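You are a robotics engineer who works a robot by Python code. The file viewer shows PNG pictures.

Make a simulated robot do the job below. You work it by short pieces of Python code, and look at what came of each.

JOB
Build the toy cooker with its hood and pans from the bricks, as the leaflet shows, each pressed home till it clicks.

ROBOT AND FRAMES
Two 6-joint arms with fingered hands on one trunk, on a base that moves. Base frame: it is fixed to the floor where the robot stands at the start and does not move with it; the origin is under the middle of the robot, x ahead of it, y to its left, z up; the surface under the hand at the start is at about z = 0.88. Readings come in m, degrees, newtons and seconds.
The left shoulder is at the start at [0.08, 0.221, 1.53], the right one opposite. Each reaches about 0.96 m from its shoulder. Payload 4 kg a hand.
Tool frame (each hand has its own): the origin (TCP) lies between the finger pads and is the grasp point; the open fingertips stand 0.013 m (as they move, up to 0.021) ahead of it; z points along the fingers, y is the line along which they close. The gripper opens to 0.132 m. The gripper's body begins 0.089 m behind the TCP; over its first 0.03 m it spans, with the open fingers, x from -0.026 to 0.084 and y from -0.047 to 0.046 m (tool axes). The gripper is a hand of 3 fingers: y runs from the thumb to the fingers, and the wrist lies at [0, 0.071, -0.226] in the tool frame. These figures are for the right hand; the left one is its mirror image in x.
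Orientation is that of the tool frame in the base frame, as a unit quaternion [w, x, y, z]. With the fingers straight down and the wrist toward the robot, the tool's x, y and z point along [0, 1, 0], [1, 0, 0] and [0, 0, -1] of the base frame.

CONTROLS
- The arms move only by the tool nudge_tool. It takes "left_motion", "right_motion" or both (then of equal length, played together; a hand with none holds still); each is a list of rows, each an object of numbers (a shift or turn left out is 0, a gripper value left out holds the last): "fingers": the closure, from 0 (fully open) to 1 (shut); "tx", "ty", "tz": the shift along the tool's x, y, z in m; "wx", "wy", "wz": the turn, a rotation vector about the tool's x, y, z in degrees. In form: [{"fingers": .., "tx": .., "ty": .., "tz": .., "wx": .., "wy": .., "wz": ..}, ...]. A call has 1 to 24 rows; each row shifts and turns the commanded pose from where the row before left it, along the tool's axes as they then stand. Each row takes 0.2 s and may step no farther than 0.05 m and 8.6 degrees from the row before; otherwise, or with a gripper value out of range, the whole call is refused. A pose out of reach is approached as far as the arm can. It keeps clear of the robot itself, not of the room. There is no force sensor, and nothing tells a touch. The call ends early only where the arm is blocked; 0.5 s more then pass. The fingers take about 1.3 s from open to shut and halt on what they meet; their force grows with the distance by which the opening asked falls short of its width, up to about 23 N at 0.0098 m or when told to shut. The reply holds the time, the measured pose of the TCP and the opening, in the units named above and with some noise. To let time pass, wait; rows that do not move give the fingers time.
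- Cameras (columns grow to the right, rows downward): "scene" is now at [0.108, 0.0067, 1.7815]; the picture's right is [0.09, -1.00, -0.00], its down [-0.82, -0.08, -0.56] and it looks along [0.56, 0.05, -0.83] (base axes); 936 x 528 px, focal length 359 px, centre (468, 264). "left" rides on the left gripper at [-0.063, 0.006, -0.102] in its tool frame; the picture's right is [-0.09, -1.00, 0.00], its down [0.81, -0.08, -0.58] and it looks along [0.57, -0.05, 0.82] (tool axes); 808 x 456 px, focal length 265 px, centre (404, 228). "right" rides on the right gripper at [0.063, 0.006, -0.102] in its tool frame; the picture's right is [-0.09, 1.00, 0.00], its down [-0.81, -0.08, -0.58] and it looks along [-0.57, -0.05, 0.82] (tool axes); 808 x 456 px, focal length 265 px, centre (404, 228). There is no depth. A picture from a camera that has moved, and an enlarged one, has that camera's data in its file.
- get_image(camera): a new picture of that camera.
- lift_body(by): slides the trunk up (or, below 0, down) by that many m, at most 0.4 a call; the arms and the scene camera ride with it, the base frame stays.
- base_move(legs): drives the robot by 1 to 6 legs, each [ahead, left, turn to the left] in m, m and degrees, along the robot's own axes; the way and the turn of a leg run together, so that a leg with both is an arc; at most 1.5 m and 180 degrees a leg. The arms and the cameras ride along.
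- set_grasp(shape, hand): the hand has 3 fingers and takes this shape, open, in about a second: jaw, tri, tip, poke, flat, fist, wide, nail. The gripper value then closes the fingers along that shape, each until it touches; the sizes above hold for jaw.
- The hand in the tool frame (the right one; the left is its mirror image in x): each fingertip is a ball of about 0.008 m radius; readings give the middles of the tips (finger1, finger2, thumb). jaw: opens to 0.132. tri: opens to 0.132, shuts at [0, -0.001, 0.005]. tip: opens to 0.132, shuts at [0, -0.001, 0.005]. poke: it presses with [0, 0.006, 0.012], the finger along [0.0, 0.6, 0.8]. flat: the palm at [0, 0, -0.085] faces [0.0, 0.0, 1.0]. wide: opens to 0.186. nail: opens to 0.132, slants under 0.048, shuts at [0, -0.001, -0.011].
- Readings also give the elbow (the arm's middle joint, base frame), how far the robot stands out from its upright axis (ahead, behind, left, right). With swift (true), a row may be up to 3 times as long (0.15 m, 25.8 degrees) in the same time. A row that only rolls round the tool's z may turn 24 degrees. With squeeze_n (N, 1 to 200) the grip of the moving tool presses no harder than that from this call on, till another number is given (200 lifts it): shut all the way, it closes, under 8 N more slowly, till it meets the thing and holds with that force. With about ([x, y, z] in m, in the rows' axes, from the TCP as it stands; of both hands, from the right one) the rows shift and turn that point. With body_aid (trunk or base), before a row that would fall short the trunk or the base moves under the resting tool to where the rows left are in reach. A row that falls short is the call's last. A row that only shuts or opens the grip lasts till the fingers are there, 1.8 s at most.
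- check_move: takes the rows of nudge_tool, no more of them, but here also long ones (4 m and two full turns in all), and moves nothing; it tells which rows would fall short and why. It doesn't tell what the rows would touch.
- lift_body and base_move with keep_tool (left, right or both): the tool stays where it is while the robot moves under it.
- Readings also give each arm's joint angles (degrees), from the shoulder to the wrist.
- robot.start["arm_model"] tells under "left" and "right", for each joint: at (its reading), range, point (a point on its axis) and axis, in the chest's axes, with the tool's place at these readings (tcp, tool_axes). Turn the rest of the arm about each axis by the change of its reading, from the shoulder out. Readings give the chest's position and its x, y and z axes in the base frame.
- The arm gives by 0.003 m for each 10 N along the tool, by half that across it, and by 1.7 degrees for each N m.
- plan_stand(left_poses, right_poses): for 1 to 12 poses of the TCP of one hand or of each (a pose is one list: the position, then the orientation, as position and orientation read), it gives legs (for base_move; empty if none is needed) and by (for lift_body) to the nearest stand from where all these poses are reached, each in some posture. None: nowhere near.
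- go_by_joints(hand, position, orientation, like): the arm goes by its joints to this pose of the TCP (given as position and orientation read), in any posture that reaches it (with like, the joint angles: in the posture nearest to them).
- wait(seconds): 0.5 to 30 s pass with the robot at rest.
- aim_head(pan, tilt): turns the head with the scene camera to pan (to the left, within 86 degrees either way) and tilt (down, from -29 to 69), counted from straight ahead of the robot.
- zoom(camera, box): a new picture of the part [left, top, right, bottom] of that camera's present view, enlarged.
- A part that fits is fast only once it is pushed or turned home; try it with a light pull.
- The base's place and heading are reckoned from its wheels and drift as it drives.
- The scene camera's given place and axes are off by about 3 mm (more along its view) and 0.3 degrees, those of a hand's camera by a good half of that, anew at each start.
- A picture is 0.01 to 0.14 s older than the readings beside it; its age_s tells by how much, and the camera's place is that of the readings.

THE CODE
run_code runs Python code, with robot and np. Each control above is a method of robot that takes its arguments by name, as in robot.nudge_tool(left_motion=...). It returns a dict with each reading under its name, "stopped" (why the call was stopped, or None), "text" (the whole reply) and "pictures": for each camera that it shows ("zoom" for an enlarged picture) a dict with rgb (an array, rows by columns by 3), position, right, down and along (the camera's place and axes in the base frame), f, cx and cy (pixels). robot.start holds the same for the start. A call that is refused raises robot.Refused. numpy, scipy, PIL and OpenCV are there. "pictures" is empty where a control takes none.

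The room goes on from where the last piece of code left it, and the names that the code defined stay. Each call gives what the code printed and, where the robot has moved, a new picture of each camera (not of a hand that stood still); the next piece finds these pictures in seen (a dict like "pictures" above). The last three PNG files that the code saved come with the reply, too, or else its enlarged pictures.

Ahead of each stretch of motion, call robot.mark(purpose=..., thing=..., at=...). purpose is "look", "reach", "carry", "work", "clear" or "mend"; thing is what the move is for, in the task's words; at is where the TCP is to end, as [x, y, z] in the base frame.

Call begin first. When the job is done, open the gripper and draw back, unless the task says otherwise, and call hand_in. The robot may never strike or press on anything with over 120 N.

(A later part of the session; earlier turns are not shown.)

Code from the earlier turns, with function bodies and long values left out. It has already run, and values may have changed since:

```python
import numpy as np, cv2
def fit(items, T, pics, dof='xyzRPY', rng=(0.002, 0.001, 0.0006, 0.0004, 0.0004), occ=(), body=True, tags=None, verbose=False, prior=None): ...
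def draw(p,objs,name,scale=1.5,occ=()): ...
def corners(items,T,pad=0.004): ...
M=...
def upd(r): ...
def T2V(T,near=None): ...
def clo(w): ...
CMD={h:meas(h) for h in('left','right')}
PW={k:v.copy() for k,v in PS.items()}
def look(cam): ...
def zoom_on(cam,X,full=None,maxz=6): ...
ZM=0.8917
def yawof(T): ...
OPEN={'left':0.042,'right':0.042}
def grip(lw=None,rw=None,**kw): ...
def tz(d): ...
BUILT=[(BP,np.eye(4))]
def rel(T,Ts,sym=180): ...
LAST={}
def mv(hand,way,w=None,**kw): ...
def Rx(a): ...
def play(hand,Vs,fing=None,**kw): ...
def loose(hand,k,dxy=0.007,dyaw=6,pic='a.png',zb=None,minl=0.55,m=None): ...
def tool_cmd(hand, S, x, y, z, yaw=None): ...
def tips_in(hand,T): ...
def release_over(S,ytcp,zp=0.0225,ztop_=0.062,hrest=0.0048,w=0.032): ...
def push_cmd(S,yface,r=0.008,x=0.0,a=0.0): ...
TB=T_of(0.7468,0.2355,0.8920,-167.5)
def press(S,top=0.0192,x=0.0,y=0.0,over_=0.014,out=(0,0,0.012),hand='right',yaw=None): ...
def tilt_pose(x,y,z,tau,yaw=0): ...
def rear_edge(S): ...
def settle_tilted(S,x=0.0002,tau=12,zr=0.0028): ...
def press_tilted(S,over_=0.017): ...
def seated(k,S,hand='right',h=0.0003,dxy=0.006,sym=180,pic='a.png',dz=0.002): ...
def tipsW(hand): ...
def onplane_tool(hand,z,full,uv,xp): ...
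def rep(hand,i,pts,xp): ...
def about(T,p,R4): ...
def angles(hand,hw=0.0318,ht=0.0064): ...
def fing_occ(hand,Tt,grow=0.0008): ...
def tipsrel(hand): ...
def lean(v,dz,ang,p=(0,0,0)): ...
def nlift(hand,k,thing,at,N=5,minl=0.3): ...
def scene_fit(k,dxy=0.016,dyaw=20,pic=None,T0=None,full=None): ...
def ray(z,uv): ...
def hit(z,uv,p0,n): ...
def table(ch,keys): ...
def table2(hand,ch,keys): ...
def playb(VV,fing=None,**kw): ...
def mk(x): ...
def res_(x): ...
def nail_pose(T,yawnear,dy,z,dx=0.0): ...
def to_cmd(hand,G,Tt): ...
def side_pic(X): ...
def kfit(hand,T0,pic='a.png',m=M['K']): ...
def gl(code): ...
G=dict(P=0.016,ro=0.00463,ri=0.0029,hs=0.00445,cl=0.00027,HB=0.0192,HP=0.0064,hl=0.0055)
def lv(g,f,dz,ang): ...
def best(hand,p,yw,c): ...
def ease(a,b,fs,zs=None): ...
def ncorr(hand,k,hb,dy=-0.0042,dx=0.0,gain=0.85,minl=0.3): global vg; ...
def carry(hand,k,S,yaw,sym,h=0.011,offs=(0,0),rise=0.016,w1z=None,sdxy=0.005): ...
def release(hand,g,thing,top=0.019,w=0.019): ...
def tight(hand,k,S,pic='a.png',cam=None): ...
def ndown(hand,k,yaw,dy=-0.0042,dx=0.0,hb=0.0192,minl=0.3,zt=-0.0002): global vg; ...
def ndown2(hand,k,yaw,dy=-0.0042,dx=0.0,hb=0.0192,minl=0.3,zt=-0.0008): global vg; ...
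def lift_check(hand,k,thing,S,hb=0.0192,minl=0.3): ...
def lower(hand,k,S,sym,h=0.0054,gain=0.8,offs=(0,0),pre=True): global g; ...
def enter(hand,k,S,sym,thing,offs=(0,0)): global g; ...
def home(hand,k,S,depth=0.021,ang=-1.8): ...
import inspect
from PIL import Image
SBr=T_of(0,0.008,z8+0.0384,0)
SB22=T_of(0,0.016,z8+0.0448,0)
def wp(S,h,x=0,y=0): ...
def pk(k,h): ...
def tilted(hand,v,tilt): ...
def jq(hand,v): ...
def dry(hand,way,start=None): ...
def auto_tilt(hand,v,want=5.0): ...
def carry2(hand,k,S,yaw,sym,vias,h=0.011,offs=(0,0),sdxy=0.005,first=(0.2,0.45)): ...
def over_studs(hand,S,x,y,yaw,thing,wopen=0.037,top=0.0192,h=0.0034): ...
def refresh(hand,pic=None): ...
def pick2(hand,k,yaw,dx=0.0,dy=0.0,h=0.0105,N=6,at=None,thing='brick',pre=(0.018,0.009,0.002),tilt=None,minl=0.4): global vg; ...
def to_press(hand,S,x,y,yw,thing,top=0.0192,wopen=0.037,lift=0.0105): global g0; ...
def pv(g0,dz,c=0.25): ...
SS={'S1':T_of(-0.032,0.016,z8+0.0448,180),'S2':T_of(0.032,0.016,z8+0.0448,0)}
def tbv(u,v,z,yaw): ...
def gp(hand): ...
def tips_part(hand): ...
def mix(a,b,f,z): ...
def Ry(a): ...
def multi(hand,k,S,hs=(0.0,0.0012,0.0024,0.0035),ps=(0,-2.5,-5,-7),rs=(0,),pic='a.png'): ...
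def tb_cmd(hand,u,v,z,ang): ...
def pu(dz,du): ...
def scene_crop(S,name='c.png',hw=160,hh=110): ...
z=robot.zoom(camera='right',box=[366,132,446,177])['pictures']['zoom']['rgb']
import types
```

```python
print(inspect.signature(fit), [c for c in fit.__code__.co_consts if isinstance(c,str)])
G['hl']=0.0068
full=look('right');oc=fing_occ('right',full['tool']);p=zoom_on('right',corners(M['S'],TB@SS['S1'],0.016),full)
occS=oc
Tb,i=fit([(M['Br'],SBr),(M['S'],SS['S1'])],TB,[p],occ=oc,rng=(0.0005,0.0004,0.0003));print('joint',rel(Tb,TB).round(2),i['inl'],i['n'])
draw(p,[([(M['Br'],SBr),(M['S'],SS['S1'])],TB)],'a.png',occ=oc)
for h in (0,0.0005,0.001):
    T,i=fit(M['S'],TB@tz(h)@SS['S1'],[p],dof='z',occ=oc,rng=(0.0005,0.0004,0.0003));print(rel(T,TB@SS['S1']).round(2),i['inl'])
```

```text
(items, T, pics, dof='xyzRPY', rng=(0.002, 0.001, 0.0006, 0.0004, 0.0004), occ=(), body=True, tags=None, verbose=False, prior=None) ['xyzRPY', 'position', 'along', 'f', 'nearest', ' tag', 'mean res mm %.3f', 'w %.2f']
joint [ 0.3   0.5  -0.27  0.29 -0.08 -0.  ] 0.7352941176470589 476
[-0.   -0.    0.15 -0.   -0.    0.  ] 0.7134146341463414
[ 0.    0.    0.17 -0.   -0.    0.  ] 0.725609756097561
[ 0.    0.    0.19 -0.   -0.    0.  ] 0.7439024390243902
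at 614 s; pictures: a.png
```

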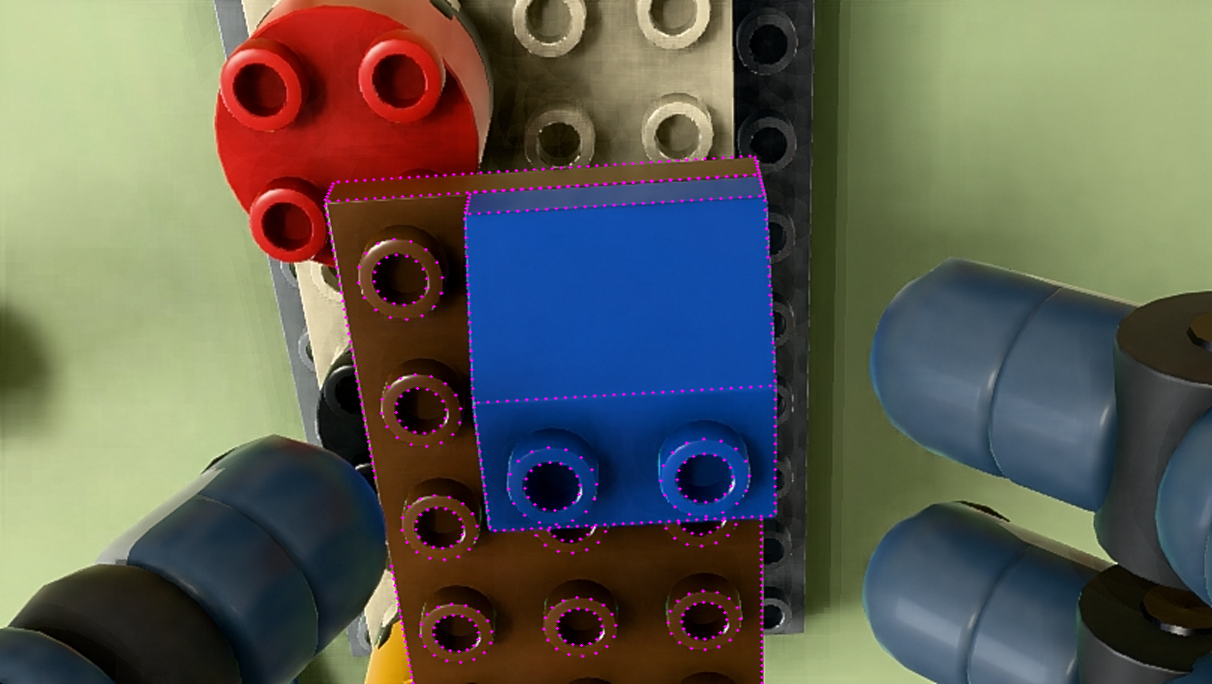

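```python
BUILT.append((M['S'],SS['S1']))
v0=T2V(CMD['right'],-77);vw=np.array([0.70,-0.05,0.955,94,0,0])
way=[]
for f,fp,z in ((0.12,0.25,1.04),(0.28,0.5,1.025),(0.5,0.75,1.0),(0.72,0.9,0.975),(0.88,0.97,0.962)):
    v=v0*(1-fp)+vw*fp;v[3]=v0[3]*(1-f)+vw[3]*f;v[2]=z;v[4:]=0;vv,tl=auto_tilt('right',v,6);way.append(vv);print(tl,end=' ')
way.append(vw);dry('right',way)
```

```text
18 38 40 26 2 26 rows
0 [0.783, 0.206, 1.04, -73.742, 0.872, -2.408] ([-7, 29, 77, 41, -102, 97], 12.5)
2 [0.77, 0.167, 1.04, -61.844, 4.065, -12.712] ([-3, 22, 88, 42, -107, 80], 7.6)
4 [0.759, 0.133, 1.039, -49.852, 5.133, -23.063] ([0, 15, 97, 37, -110, 63], 4.8)
6 [0.75, 0.104, 1.031, -38.066, 5.583, -33.579] ([3, 8, 104, 30, -109, 44], 6.4)
8 [0.74, 0.072, 1.022, -23.205, 5.406, -38.248] ([5, 5, 107, 21, -110, 26], 5.1)
10 [0.73, 0.043, 1.011, -8.075, 3.162, -39.485] ([5, 3, 108, 9, -111, 10], 3.8)
12 [0.722, 0.019, 1.001, 7.08, 0.833, -39.989] ([4, 1, 109, -4, -110, -5], 5.3)
14 [0.716, -0.0, 0.991, 22.388, -0.532, -37.466] ([3, 1, 107, -15, -109, -19], 6.3)
16 [0.711, -0.015, 0.981, 36.766, -1.546, -31.102] ([3, 2, 104, -25, -109, -34], 5.6)
18 [0.708, -0.027, 0.973, 50.413, -1.735, -22.932] ([3, 5, 100, -33, -110, -50], 5.4)
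20 [0.705, -0.035, 0.967, 61.205, -0.979, -11.066] ([4, 10, 93, -38, -112, -67], 3.3)
22 [0.703, -0.042, 0.962, 73.998, -0.214, -1.905] ([4, 13, 89, -41, -109, -82], 5.9)
24 [0.7, -0.049, 0.956, 89.977, -0.011, -0.088] ([5, 10, 91, -41, -100, -96], 15.3)
25 [0.7, -0.05, 0.955, 94.0, 0.0, 0.0] ([5, 10, 92, -40, -97, -99], 17.8)
at 614 s; pictures: none, as the robot has not moved
```

```python
robot.mark(purpose='clear',thing='blue slope brick',at=[float(x) for x in vw[:3]])
mv('right',way)
T=PW['B22'];robot.mark(purpose='reach',thing='blue 2x2 brick',at=[float(T[0,3]),float(T[1,3]),float(ZM+0.018)])
upd(robot.set_grasp(shape='jaw',hand='left'));OPEN['left']=0.132
grip(lw=0.042,squeeze_n=200)
loose('left','B22',minl=0.4)
```

```text
t 620.5 right 26 rows; meas [ 0.7021 -0.0504  0.9533 93.5512  0.      0.    ] err mm [ 2.1 -0.4 -1.7] w 0.0435 chest z 1.513
 t 623.5 left w 0.0405 tips [[-0.0119, 0.0293, 0.0063], [0.0119, 0.0292, 0.0055], [0.0, -0.0303, 0.0037]] pos [0.5561, 0.177, 0.9347] None
  B22 xyz 0.5579 0.1823 0.8905 yaw -13.86 pitch 0.00 roll 0.00 | tool xyz 0.0020 0.0034 0.0443 yaw -179.37 pitch -0.55 roll 179.76 inl 0.83
at 624 s; pictures: scene, right, a.png
```

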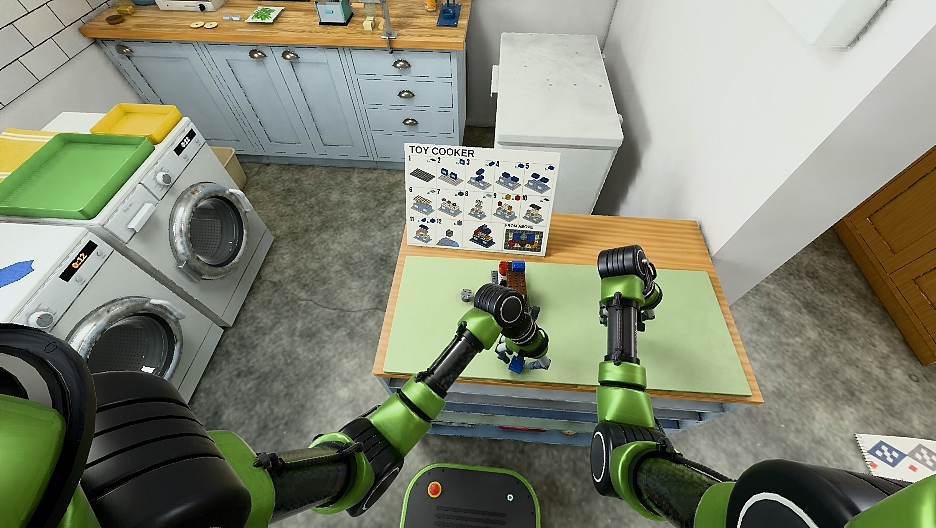

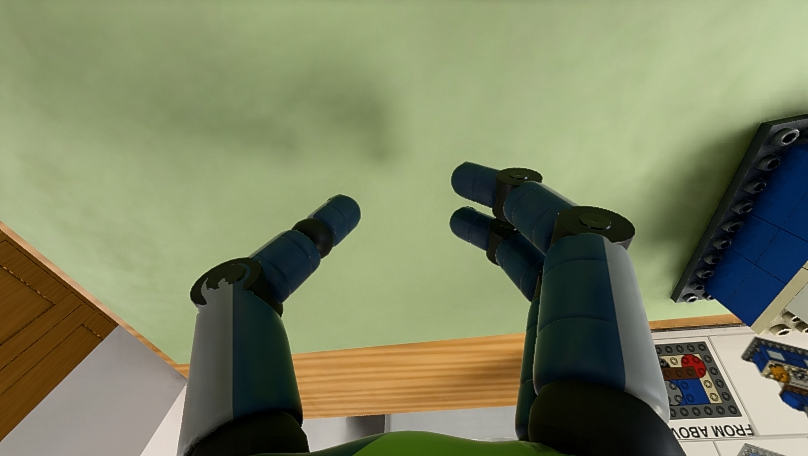

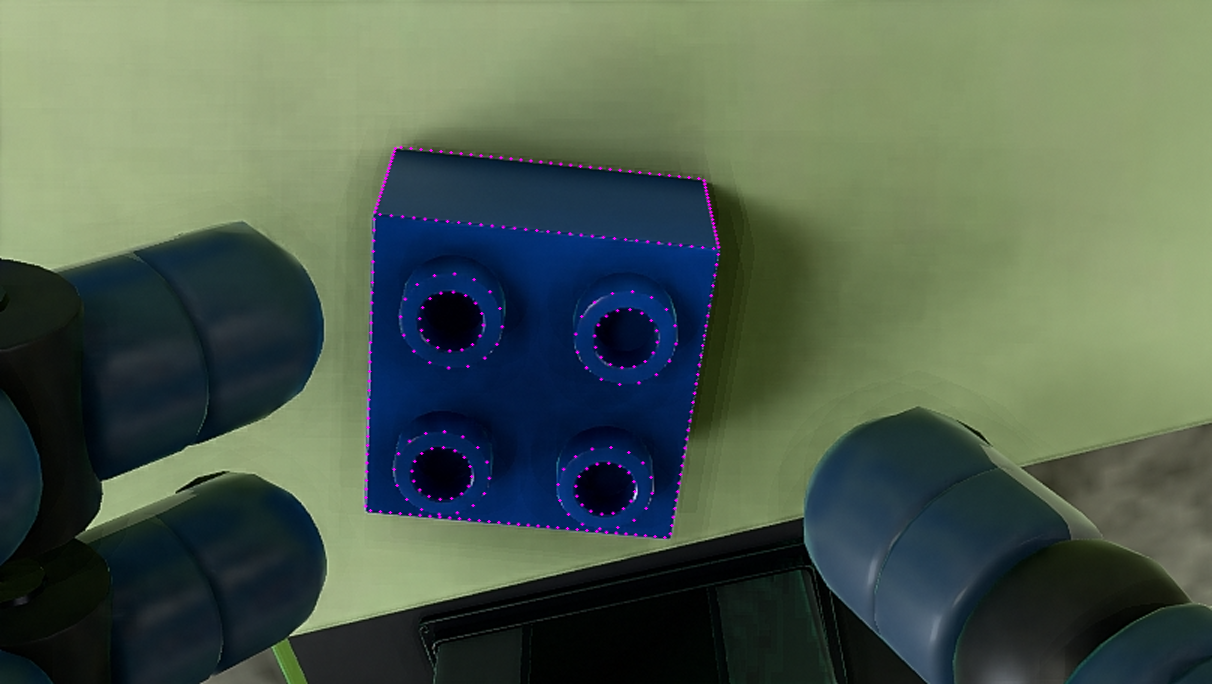

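```python
T=PW['B22']
pick2('left','B22',yawof(T)+90,dx=0.001,dy=0.0003,h=0.0135,thing='blue 2x2 brick',at=[float(x) for x in wp(SB22,0.018)],pre=(0.016,0.007,0.002))
```

```text
t 624.7 err mm [ 1.2 -1.9  3.4] w 0.0426 None
 t 625.9 w 0.0287 tips [[-0.0116, 0.0202, 0.0046], [0.0126, 0.021, 0.005], [0.0, -0.0245, 0.0036]] gap 0.0281 None
 world xyz 0.5563 0.1822 0.8903 yaw -14.18 pitch 0.80 roll 0.03 | tool xyz -0.0009 -0.0008 0.0189 yaw -179.75 pitch -0.65 roll -179.92 inl 0.87 [[-11.6, 20.2, 4.6], [12.6, 21.0, 5.0], [0.0, -24.5, 3.6]]
   settled err mm [ 0.7 -1.3  0.8]
 t 626.7 err mm [ 0.2 -1.3  1.1] w 0.0286 None
 world xyz 0.5569 0.1822 0.9000 yaw -14.15 pitch 1.23 roll -0.20 | tool xyz -0.0009 -0.0009 0.0189 yaw -179.77 pitch -1.09 roll 179.85 inl 0.85 [[-11.6, 20.2, 4.6], [12.6, 21.0, 5.0], [0.0, -24.5, 3.6]]
   settled err mm [ 1.4 -1.2  1.4]
   tips from part origin, tool axes, height mm [[-10.7, 21.1, 14.3], [13.5, 21.9, 13.9], [0.9, -23.6, 15.3]]
at 627 s; pictures: scene, left, b.png, a.png
```

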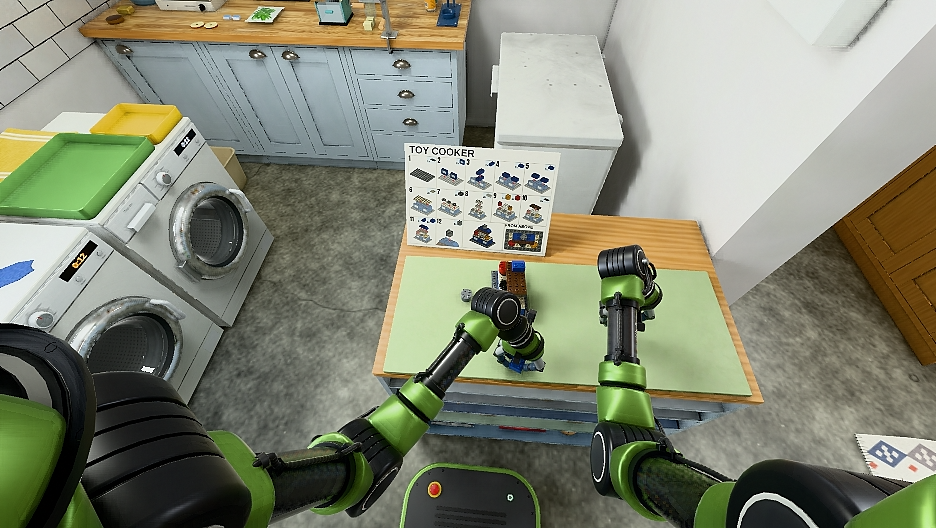

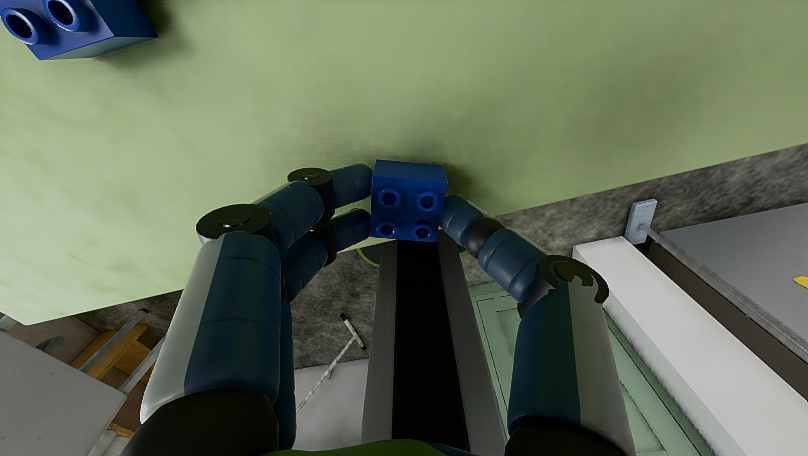

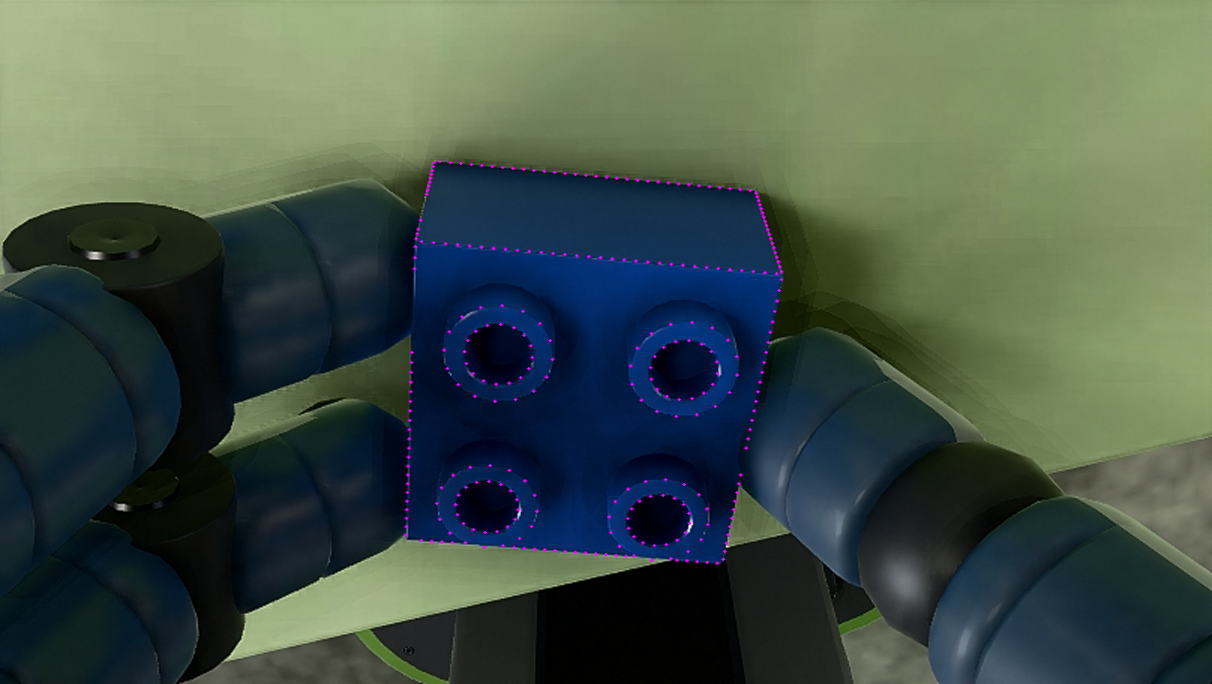

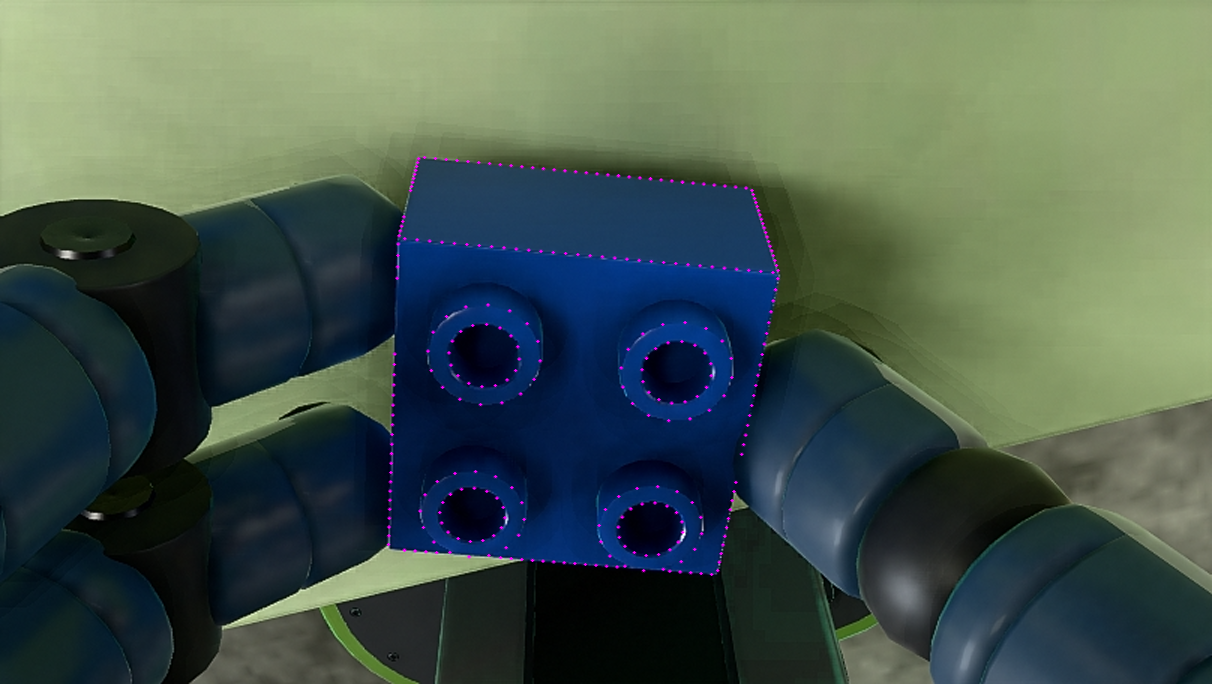

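```python
carry2('left','B22',SB22,101,90,[(0.085,-0.004,0.010),(0.025,0,0.007)],offs=(0.0055,0),sdxy=0.006,first=(0.3,0.55))
```

```text
t 628.9 left 8 rows; meas [  0.7479   0.2092   1.0196 102.06     0.3484  -1.116 ] err mm [ 2.7 -2.   2. ] w 0.0286 chest z 1.5132
 in-hand change [-0.    0.13 -0.18  0.36 -0.16  0.02]
 struct xyz 0.7491 0.2242 0.8918 yaw -168.57 pitch -0.39 roll 0.17 inl 0.76 n 1498 | part inl 0.92 n 209
 part vs slot: mm [ 3.56  1.34 12.19] deg [-0.46  0.64  0.32] | tool [  0.7483   0.2074   1.0183 101.9576   0.3065  -1.1479]
   settled err mm [ 3.1 -3.8  0.7]
   tips from part origin, tool axes, height mm [[-10.7, 21.0, 14.5], [13.5, 21.8, 14.1], [0.9, -23.7, 15.5]]
at 629 s; pictures: scene, left, a.png
```

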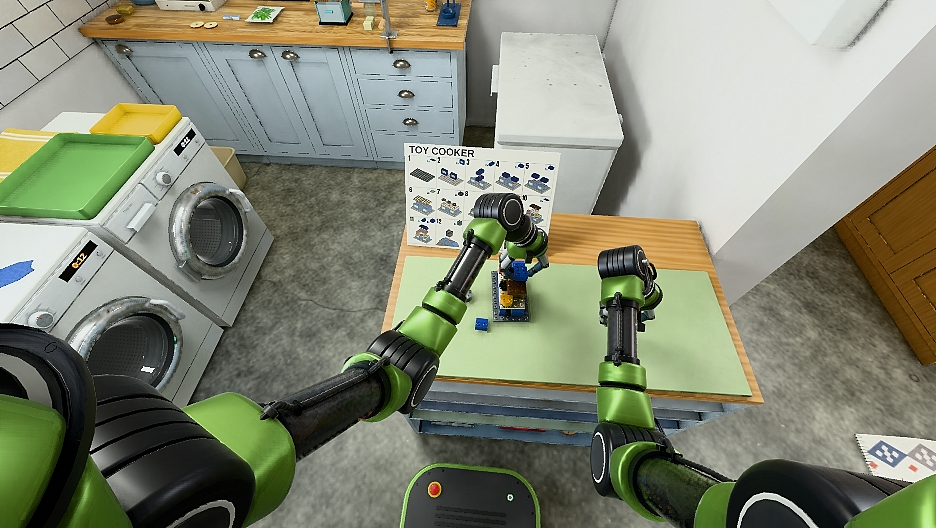

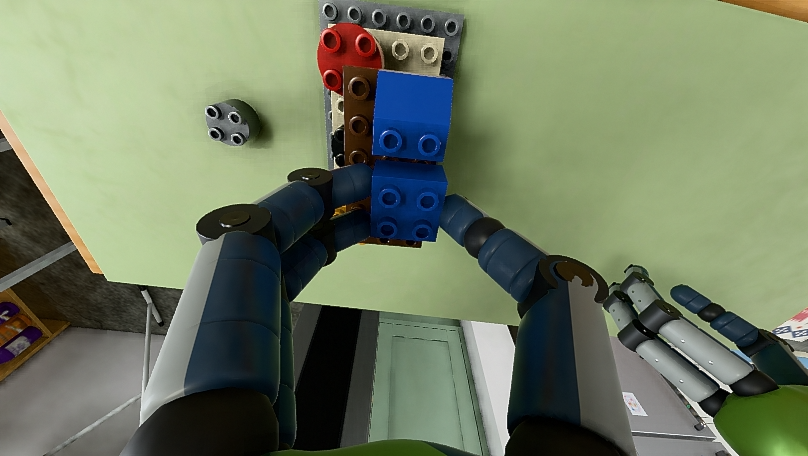

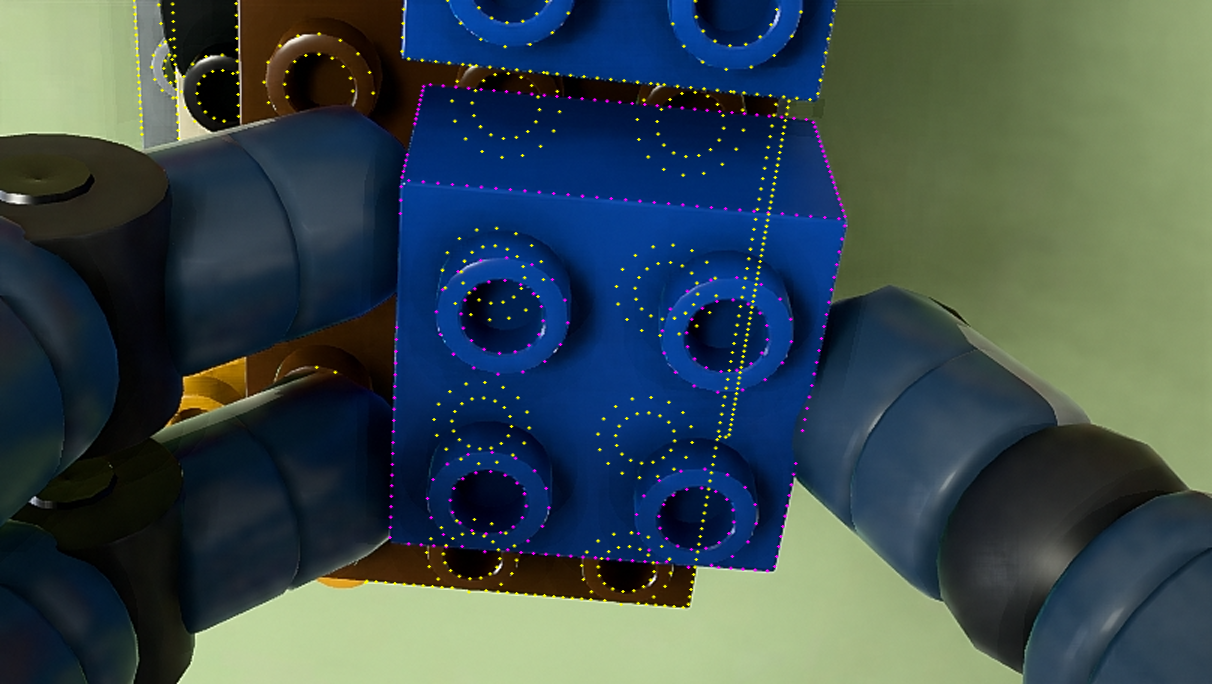

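```python
L0=dict(LAST);tight('left','S1',SS['S1'],pic=None);LAST.update(L0)
lower('left','B22',SB22,90,h=0.006,gain=0.75,offs=(0.0005,0))
```

```text
S1 [-0.07 -0.04  0.51 -0.16  0.57 -0.03] inl 0.77 n 164
 t 629.9 err mm [ 0.5 -1.1  3.4] w 0.0286 None
 in-hand change [ 0.08  0.01  0.07  0.02 -0.11 -0.  ]
 struct xyz 0.7487 0.2248 0.8919 yaw -168.65 pitch -0.34 roll 0.29 inl 0.78 n 1507 | part inl 0.93 n 192
 part vs slot: mm [ 2.55 -0.68  7.43] deg [-0.02  0.25 -0.11] | tool [  0.7484   0.2106   1.0136 101.4511  -0.3558  -0.8115]
   settled err mm [ 1.  -2.3  2.2]
   tips from part origin, tool axes, height mm [[-10.6, 21.0, 14.4], [13.6, 21.8, 14.0], [1.0, -23.7, 15.4]]
at 630 s; pictures: scene, left, a.png
```

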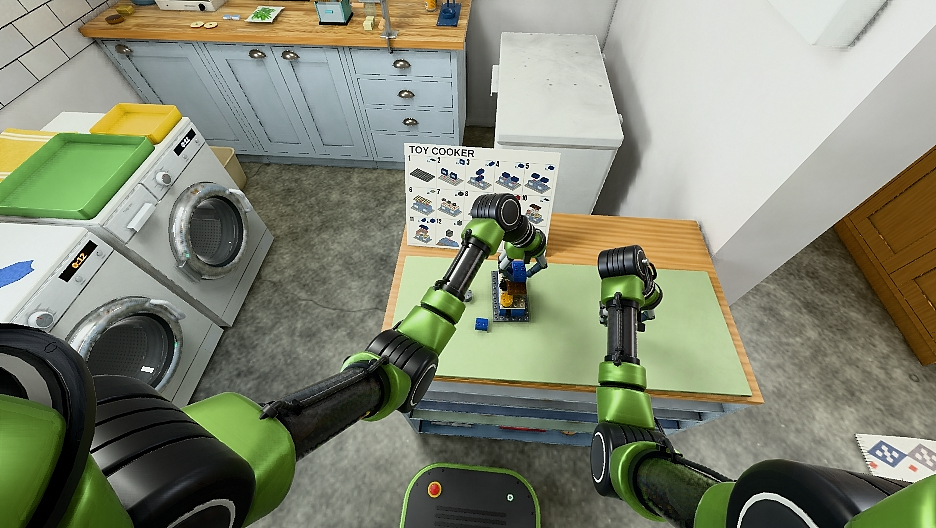

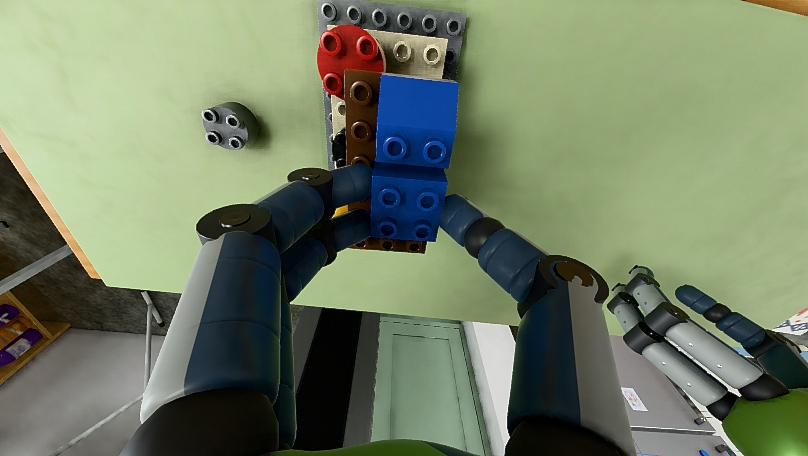

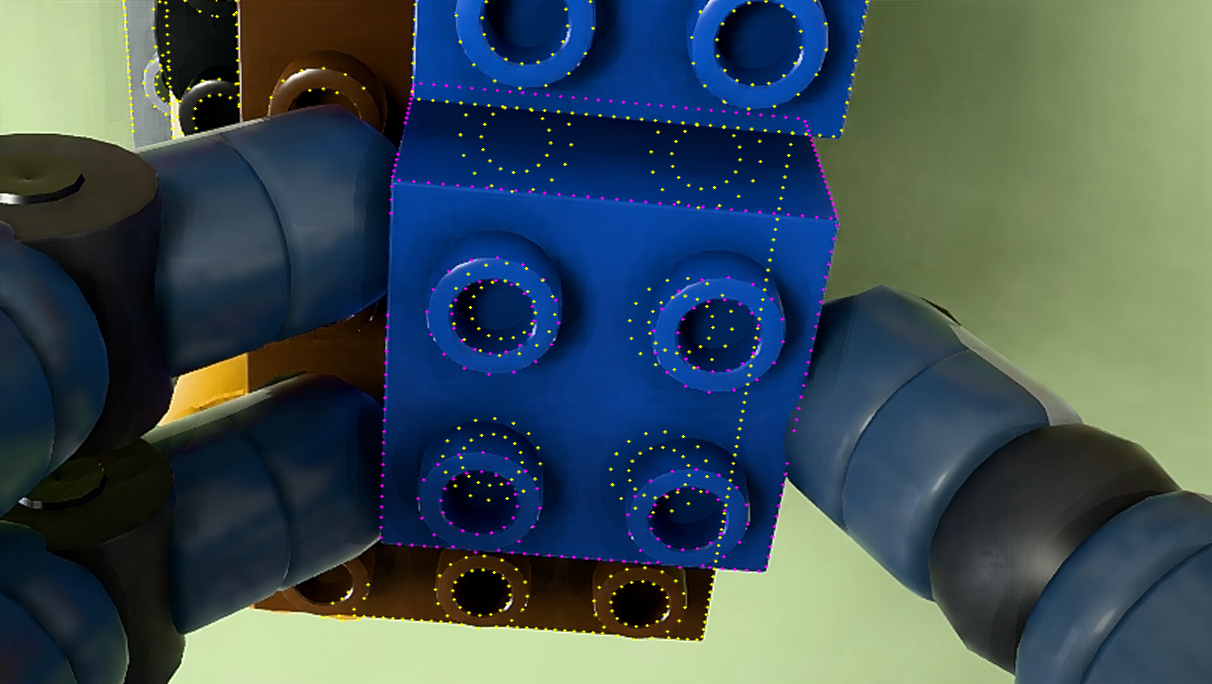

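```python
lower('left','B22',SB22,90,h=0.0053,gain=0.95,offs=(0.0002,0),pre=False)
```

```text
t 630.4 err mm [ 0.9 -1.2  3.3] w 0.0286 None
 in-hand change [ 0.13  0.02  0.16 -0.   -0.09 -0.  ]
 struct xyz 0.7489 0.2245 0.8923 yaw -168.52 pitch -0.30 roll 0.18 inl 0.76 n 1561 | part inl 0.89 n 190
 part vs slot: mm [ 0.35 -0.76  6.01] deg [-0.06 -0.22  0.25] | tool [  0.7507   0.2105   1.0124 101.9449  -0.2966  -0.2722]
   settled err mm [ 0.9 -2.2  3.1]
   tips from part origin, tool axes, height mm [[-10.5, 20.9, 14.2], [13.7, 21.7, 13.8], [1.1, -23.8, 15.2]]
at 630 s; pictures: scene, a.png
```

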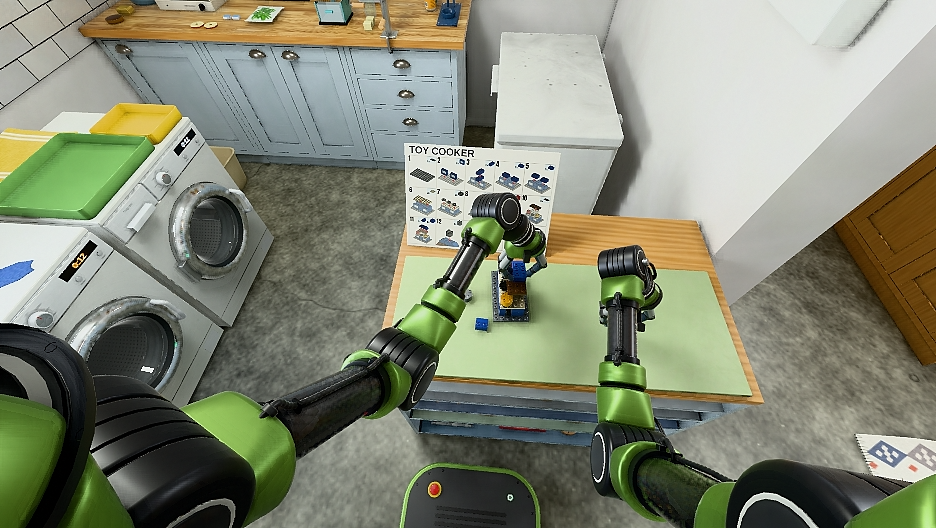

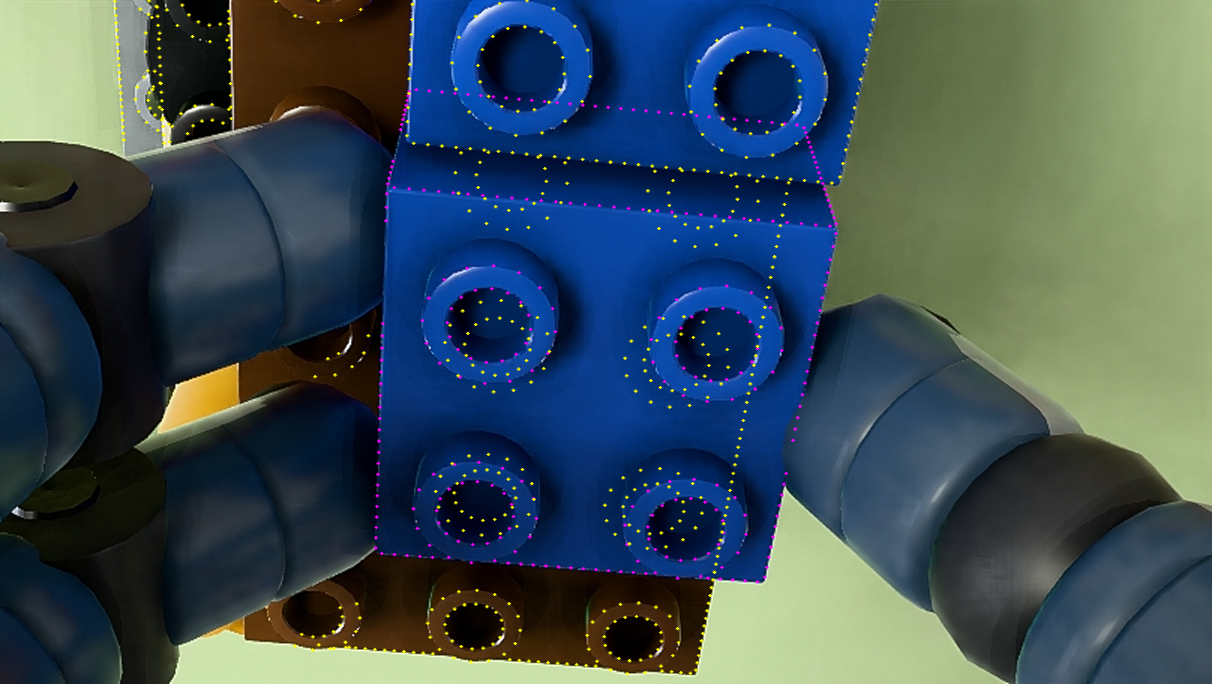

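```python
enter('left','B22',SB22,90,'blue 2x2 brick')
```

```text
t 631.5 err mm [ 0.1 -1.8  4.8] w 0.0284 None
 in-hand change [ 0.12  0.07  0.48 -0.15 -0.32 -0.06]
 struct xyz 0.7482 0.2243 0.8925 yaw -168.71 pitch -0.27 roll 0.28 inl 0.76 n 1517 | part inl 0.89 n 182
 part vs slot: mm [-0.05 -0.    3.39] deg [ 0.08  0.55 -0.1 ] | tool [  0.7501   0.2097   1.0095 101.4748  -0.2912  -0.7648]
   settled err mm [-0.1 -2.3  5.2]
   tips from part origin, tool axes, height mm [[-10.4, 20.9, 13.8], [13.8, 21.7, 13.4], [1.2, -22.2, 14.4]]
at 632 s; pictures: scene, left, a.png
```

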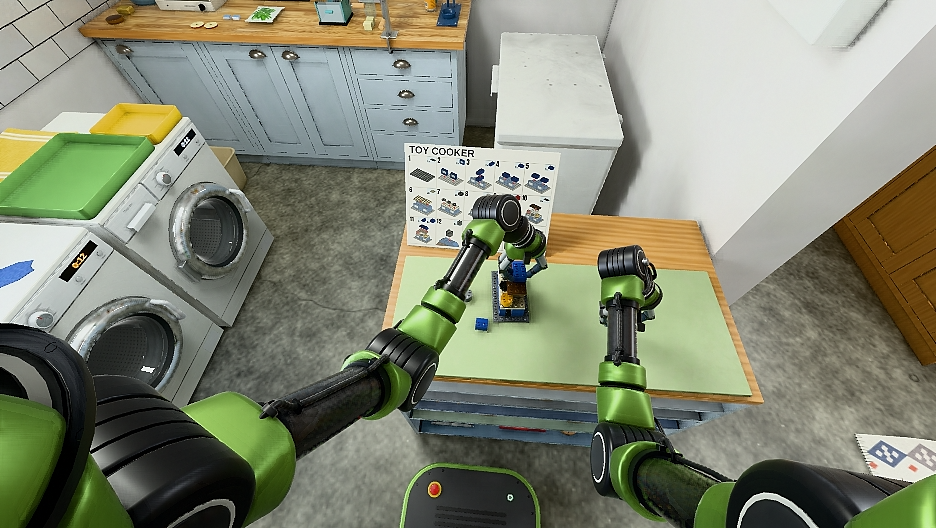

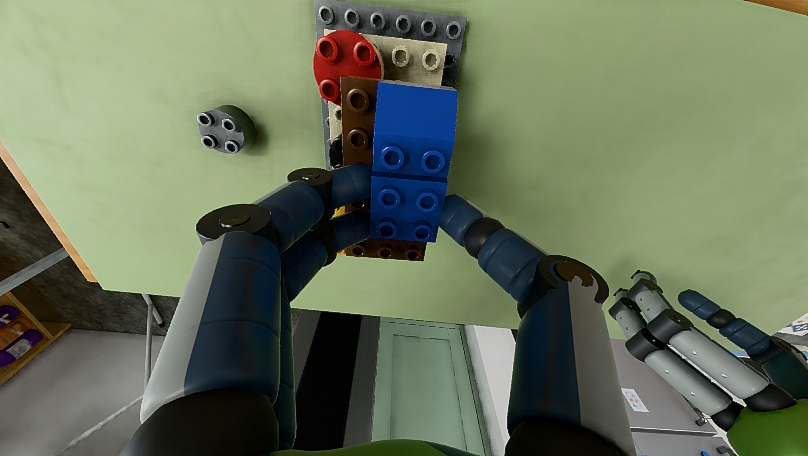

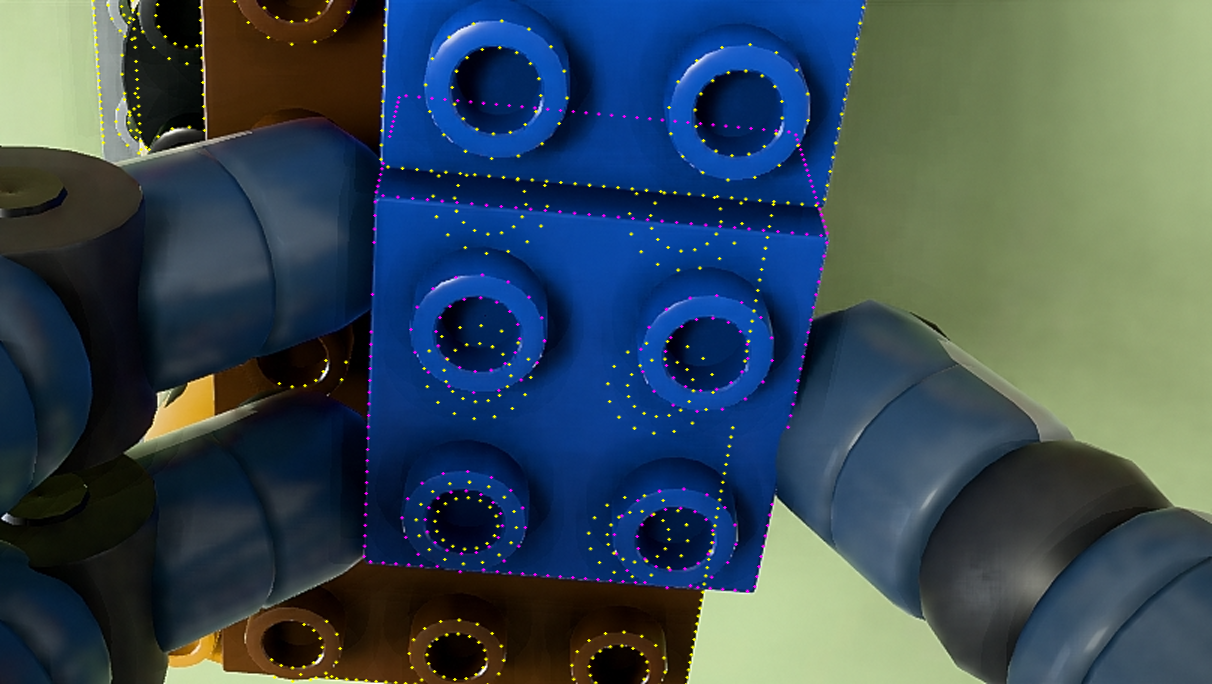

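```python
S=SB22;yw=yawof(TB)+270
to_press('left',S,0.0,0.0012,yw,'blue 2x2 brick',wopen=0.038)
```

```text
([-23, 31, 73, 35, -84, 121], 31.3)
 t 632.7 left w 0.0374 tips [[-0.0121, 0.0266, 0.0046], [0.0121, 0.0259, 0.0049], [0.0, -0.0286, 0.0033]] pos [0.7507, 0.2112, 1.0074] None
 t 634.3 err mm [ 0.  -0.7  3.4] w 0.0111 None
 struct xyz 0.7483 0.2249 0.8927 yaw -168.78 pitch -0.28 roll 0.22 inl 0.70 n 1320
   settled err mm [-0.3 -1.5  3.4]
 t 634.3 w 0.0111 tips in TB frame [[-11.9, 7.1, 134.5], [11.8, 3.3, 134.2], [0.5, 32.2, 135.7]]
at 634 s; pictures: scene, left, a.png
```

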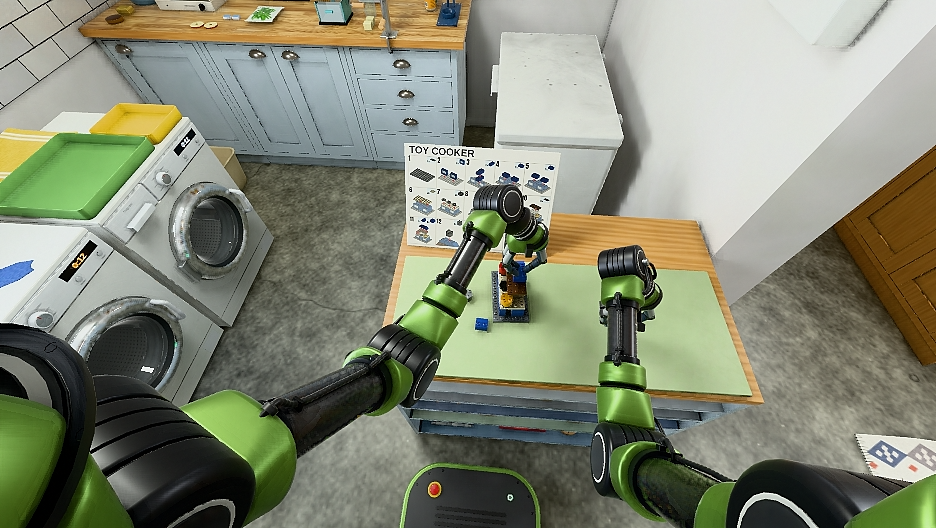

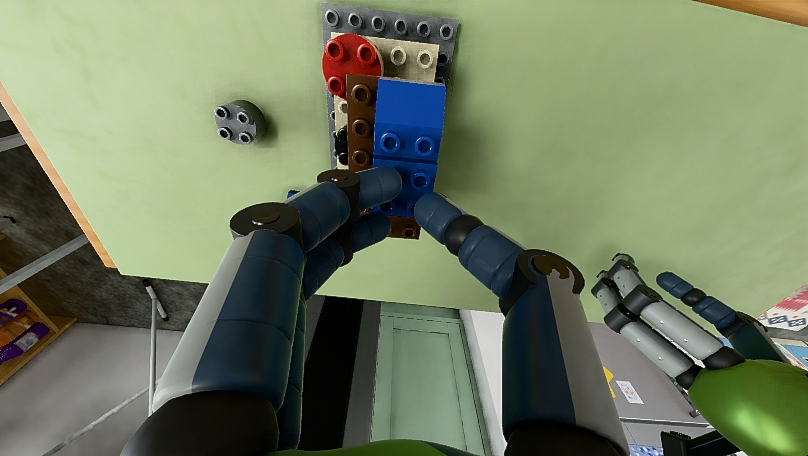

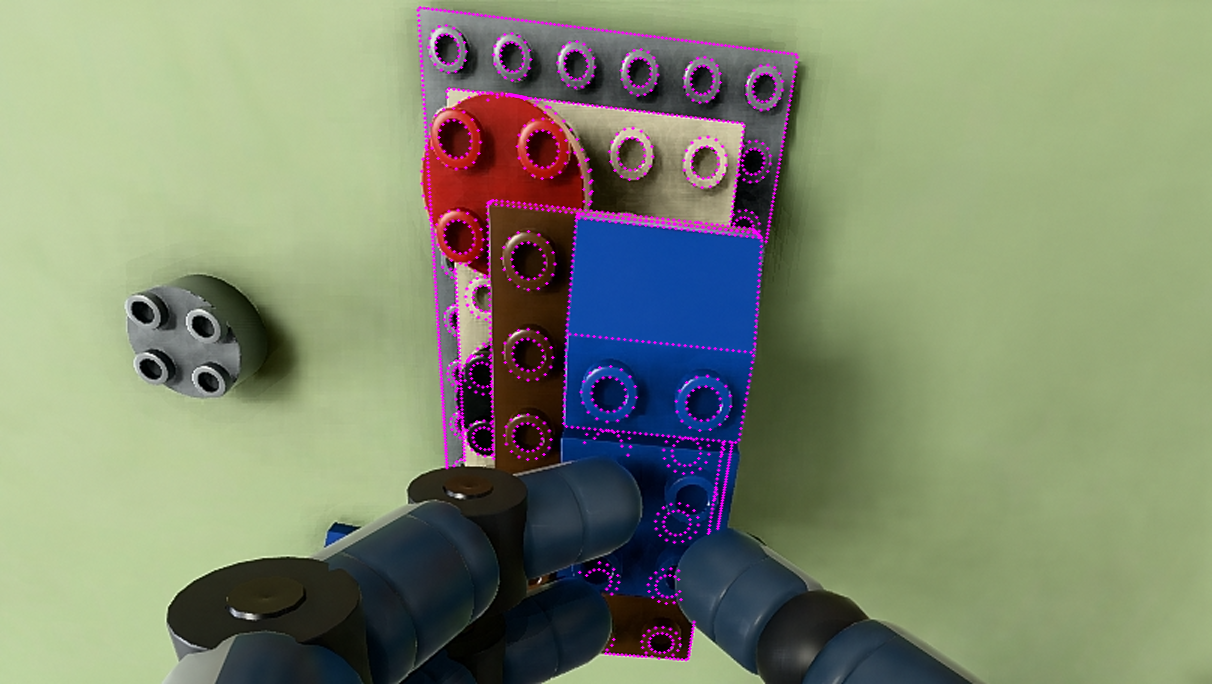

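```python
g0=tool_cmd('left',S,0.0,0.0008,0.0192+0.00445+0.0125,yw)
play('left',[pv(g0,0.009),pv(g0,0.007),pv(g0,0.003),pv(g0,-0.003,0.15),pv(g0,-0.010,0.15),pv(g0,-0.015,0.15),pv(g0,-0.015,0.15)])
refresh('left');T=multi('left','B22',SB22,hs=(0,0.0015,0.003),ps=(0,),rs=(0,))
```

```text
t 636.5 err mm [ 1.8 -4.7 13.3] w 0.0065 None
 struct xyz 0.7491 0.2285 0.8914 yaw -168.59 pitch -0.33 roll 0.24 inl 0.75 n 1167
   settled err mm [ 2.7 -4.1 12.8]
 t 636.5 w 0.0065 tips in TB frame [[-13.1, 16.4, 125.0], [11.4, 16.4, 124.5], [-1.3, 27.5, 124.6]]
   [ 0.64  0.06  0.72  0.1  -1.94 -0.17] inl 0.52 n 50
   [-0.36 -0.37  0.35 -1.01  0.61 -0.61] inl 0.44 n 50
   [ 0.74  0.52  2.1   2.51 -0.31 -0.19] inl 0.38 n 45
at 636 s; pictures: scene, left, a.png
```

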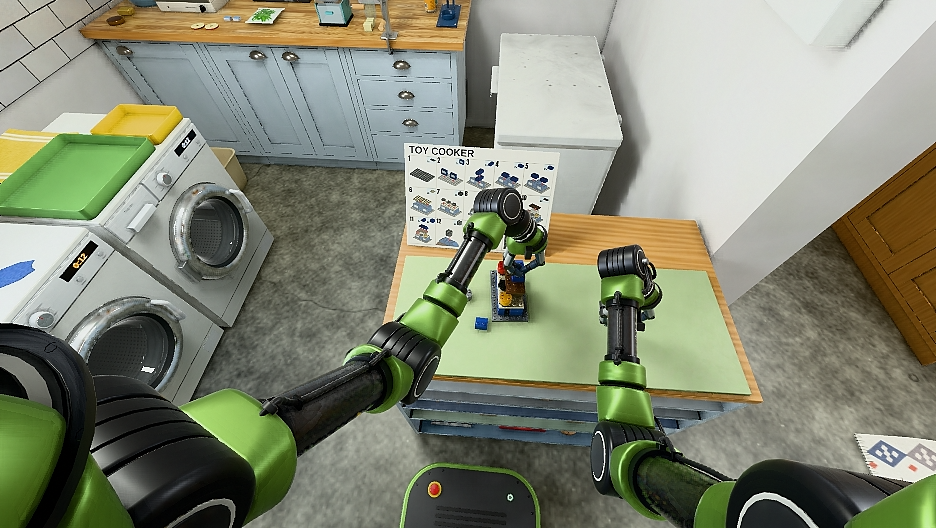

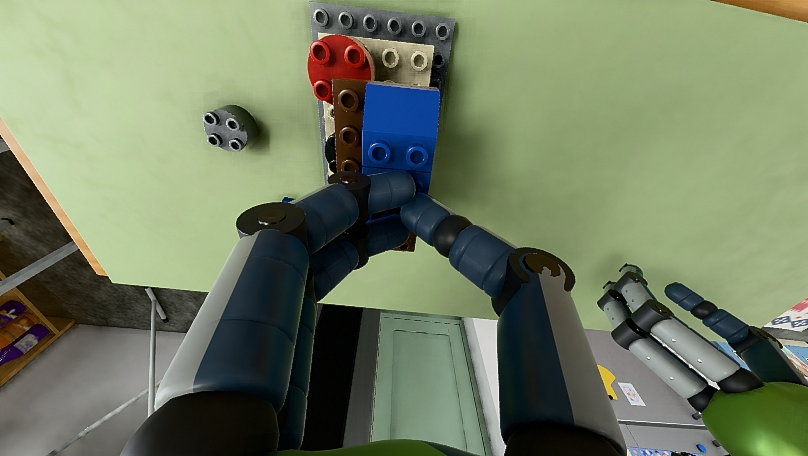

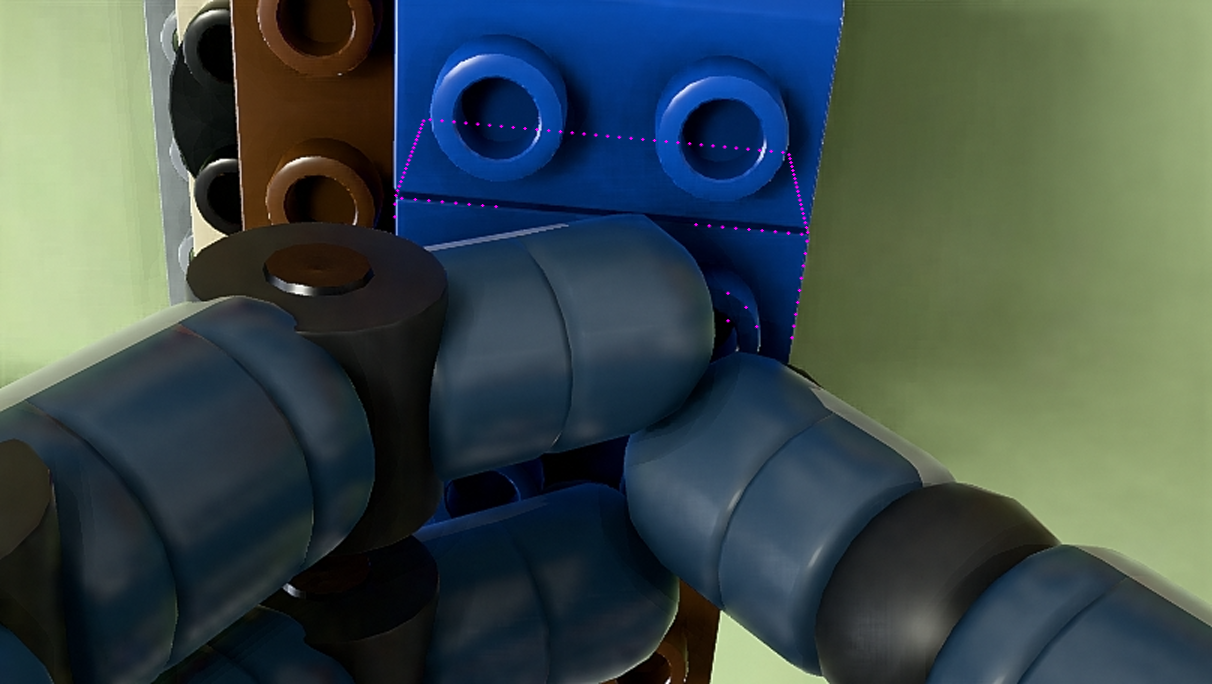

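```python
robot.mark(purpose='clear',thing='blue 2x2 brick',at=[float(g0[0]),float(g0[1]),float(g0[2]+0.02)])
play('left',[pv(g0,-0.005,0.15),pv(g0,0.005),pv(g0,0.014),pv(g0,0.02)],fing=[None,None,clo(0.04),None]);OPEN['left']=0.04
BUILT.append((M['B22'],SB22))
refresh('left',pic='b.png');tight('left','B22',SB22);tight('left','S1',SS['S1'],pic=None);tight('left','Br',SBr,pic=None)
z=robot.zoom(camera='left',box=[355,130,455,210])['pictures']['zoom']['rgb'];Image.fromarray((255*(z/255.)**0.6).astype(np.uint8)).resize((1616,912),Image.LANCZOS).save('c.png')
```

```text
t 637.9 err mm [ 1.2 -2.4  4.1] w 0.0385 None
 struct xyz 0.7486 0.2304 0.8911 yaw -168.05 pitch -0.31 roll 0.18 inl 0.75 n 1755
   settled err mm [ 2.5 -2.2  2.6]
 t 637.9 w 0.0385 tips in TB frame [[-13.1, -4.5, 147.3], [11.1, -5.1, 147.3], [-0.1, 51.8, 147.7]]
B22 [ 0.23 -0.04 -0.12 -0.26 -0.37 -0.2 ] inl 0.80 n 221
S1 [-0.05 -0.09  0.72 -0.02  0.6  -0.18] inl 0.91 n 164
Br [ 0.01  0.03 -0.07  0.04 -0.02 -0.05] inl 0.54 n 640
at 638 s; pictures: scene, left, b.png, a.png, c.png
```

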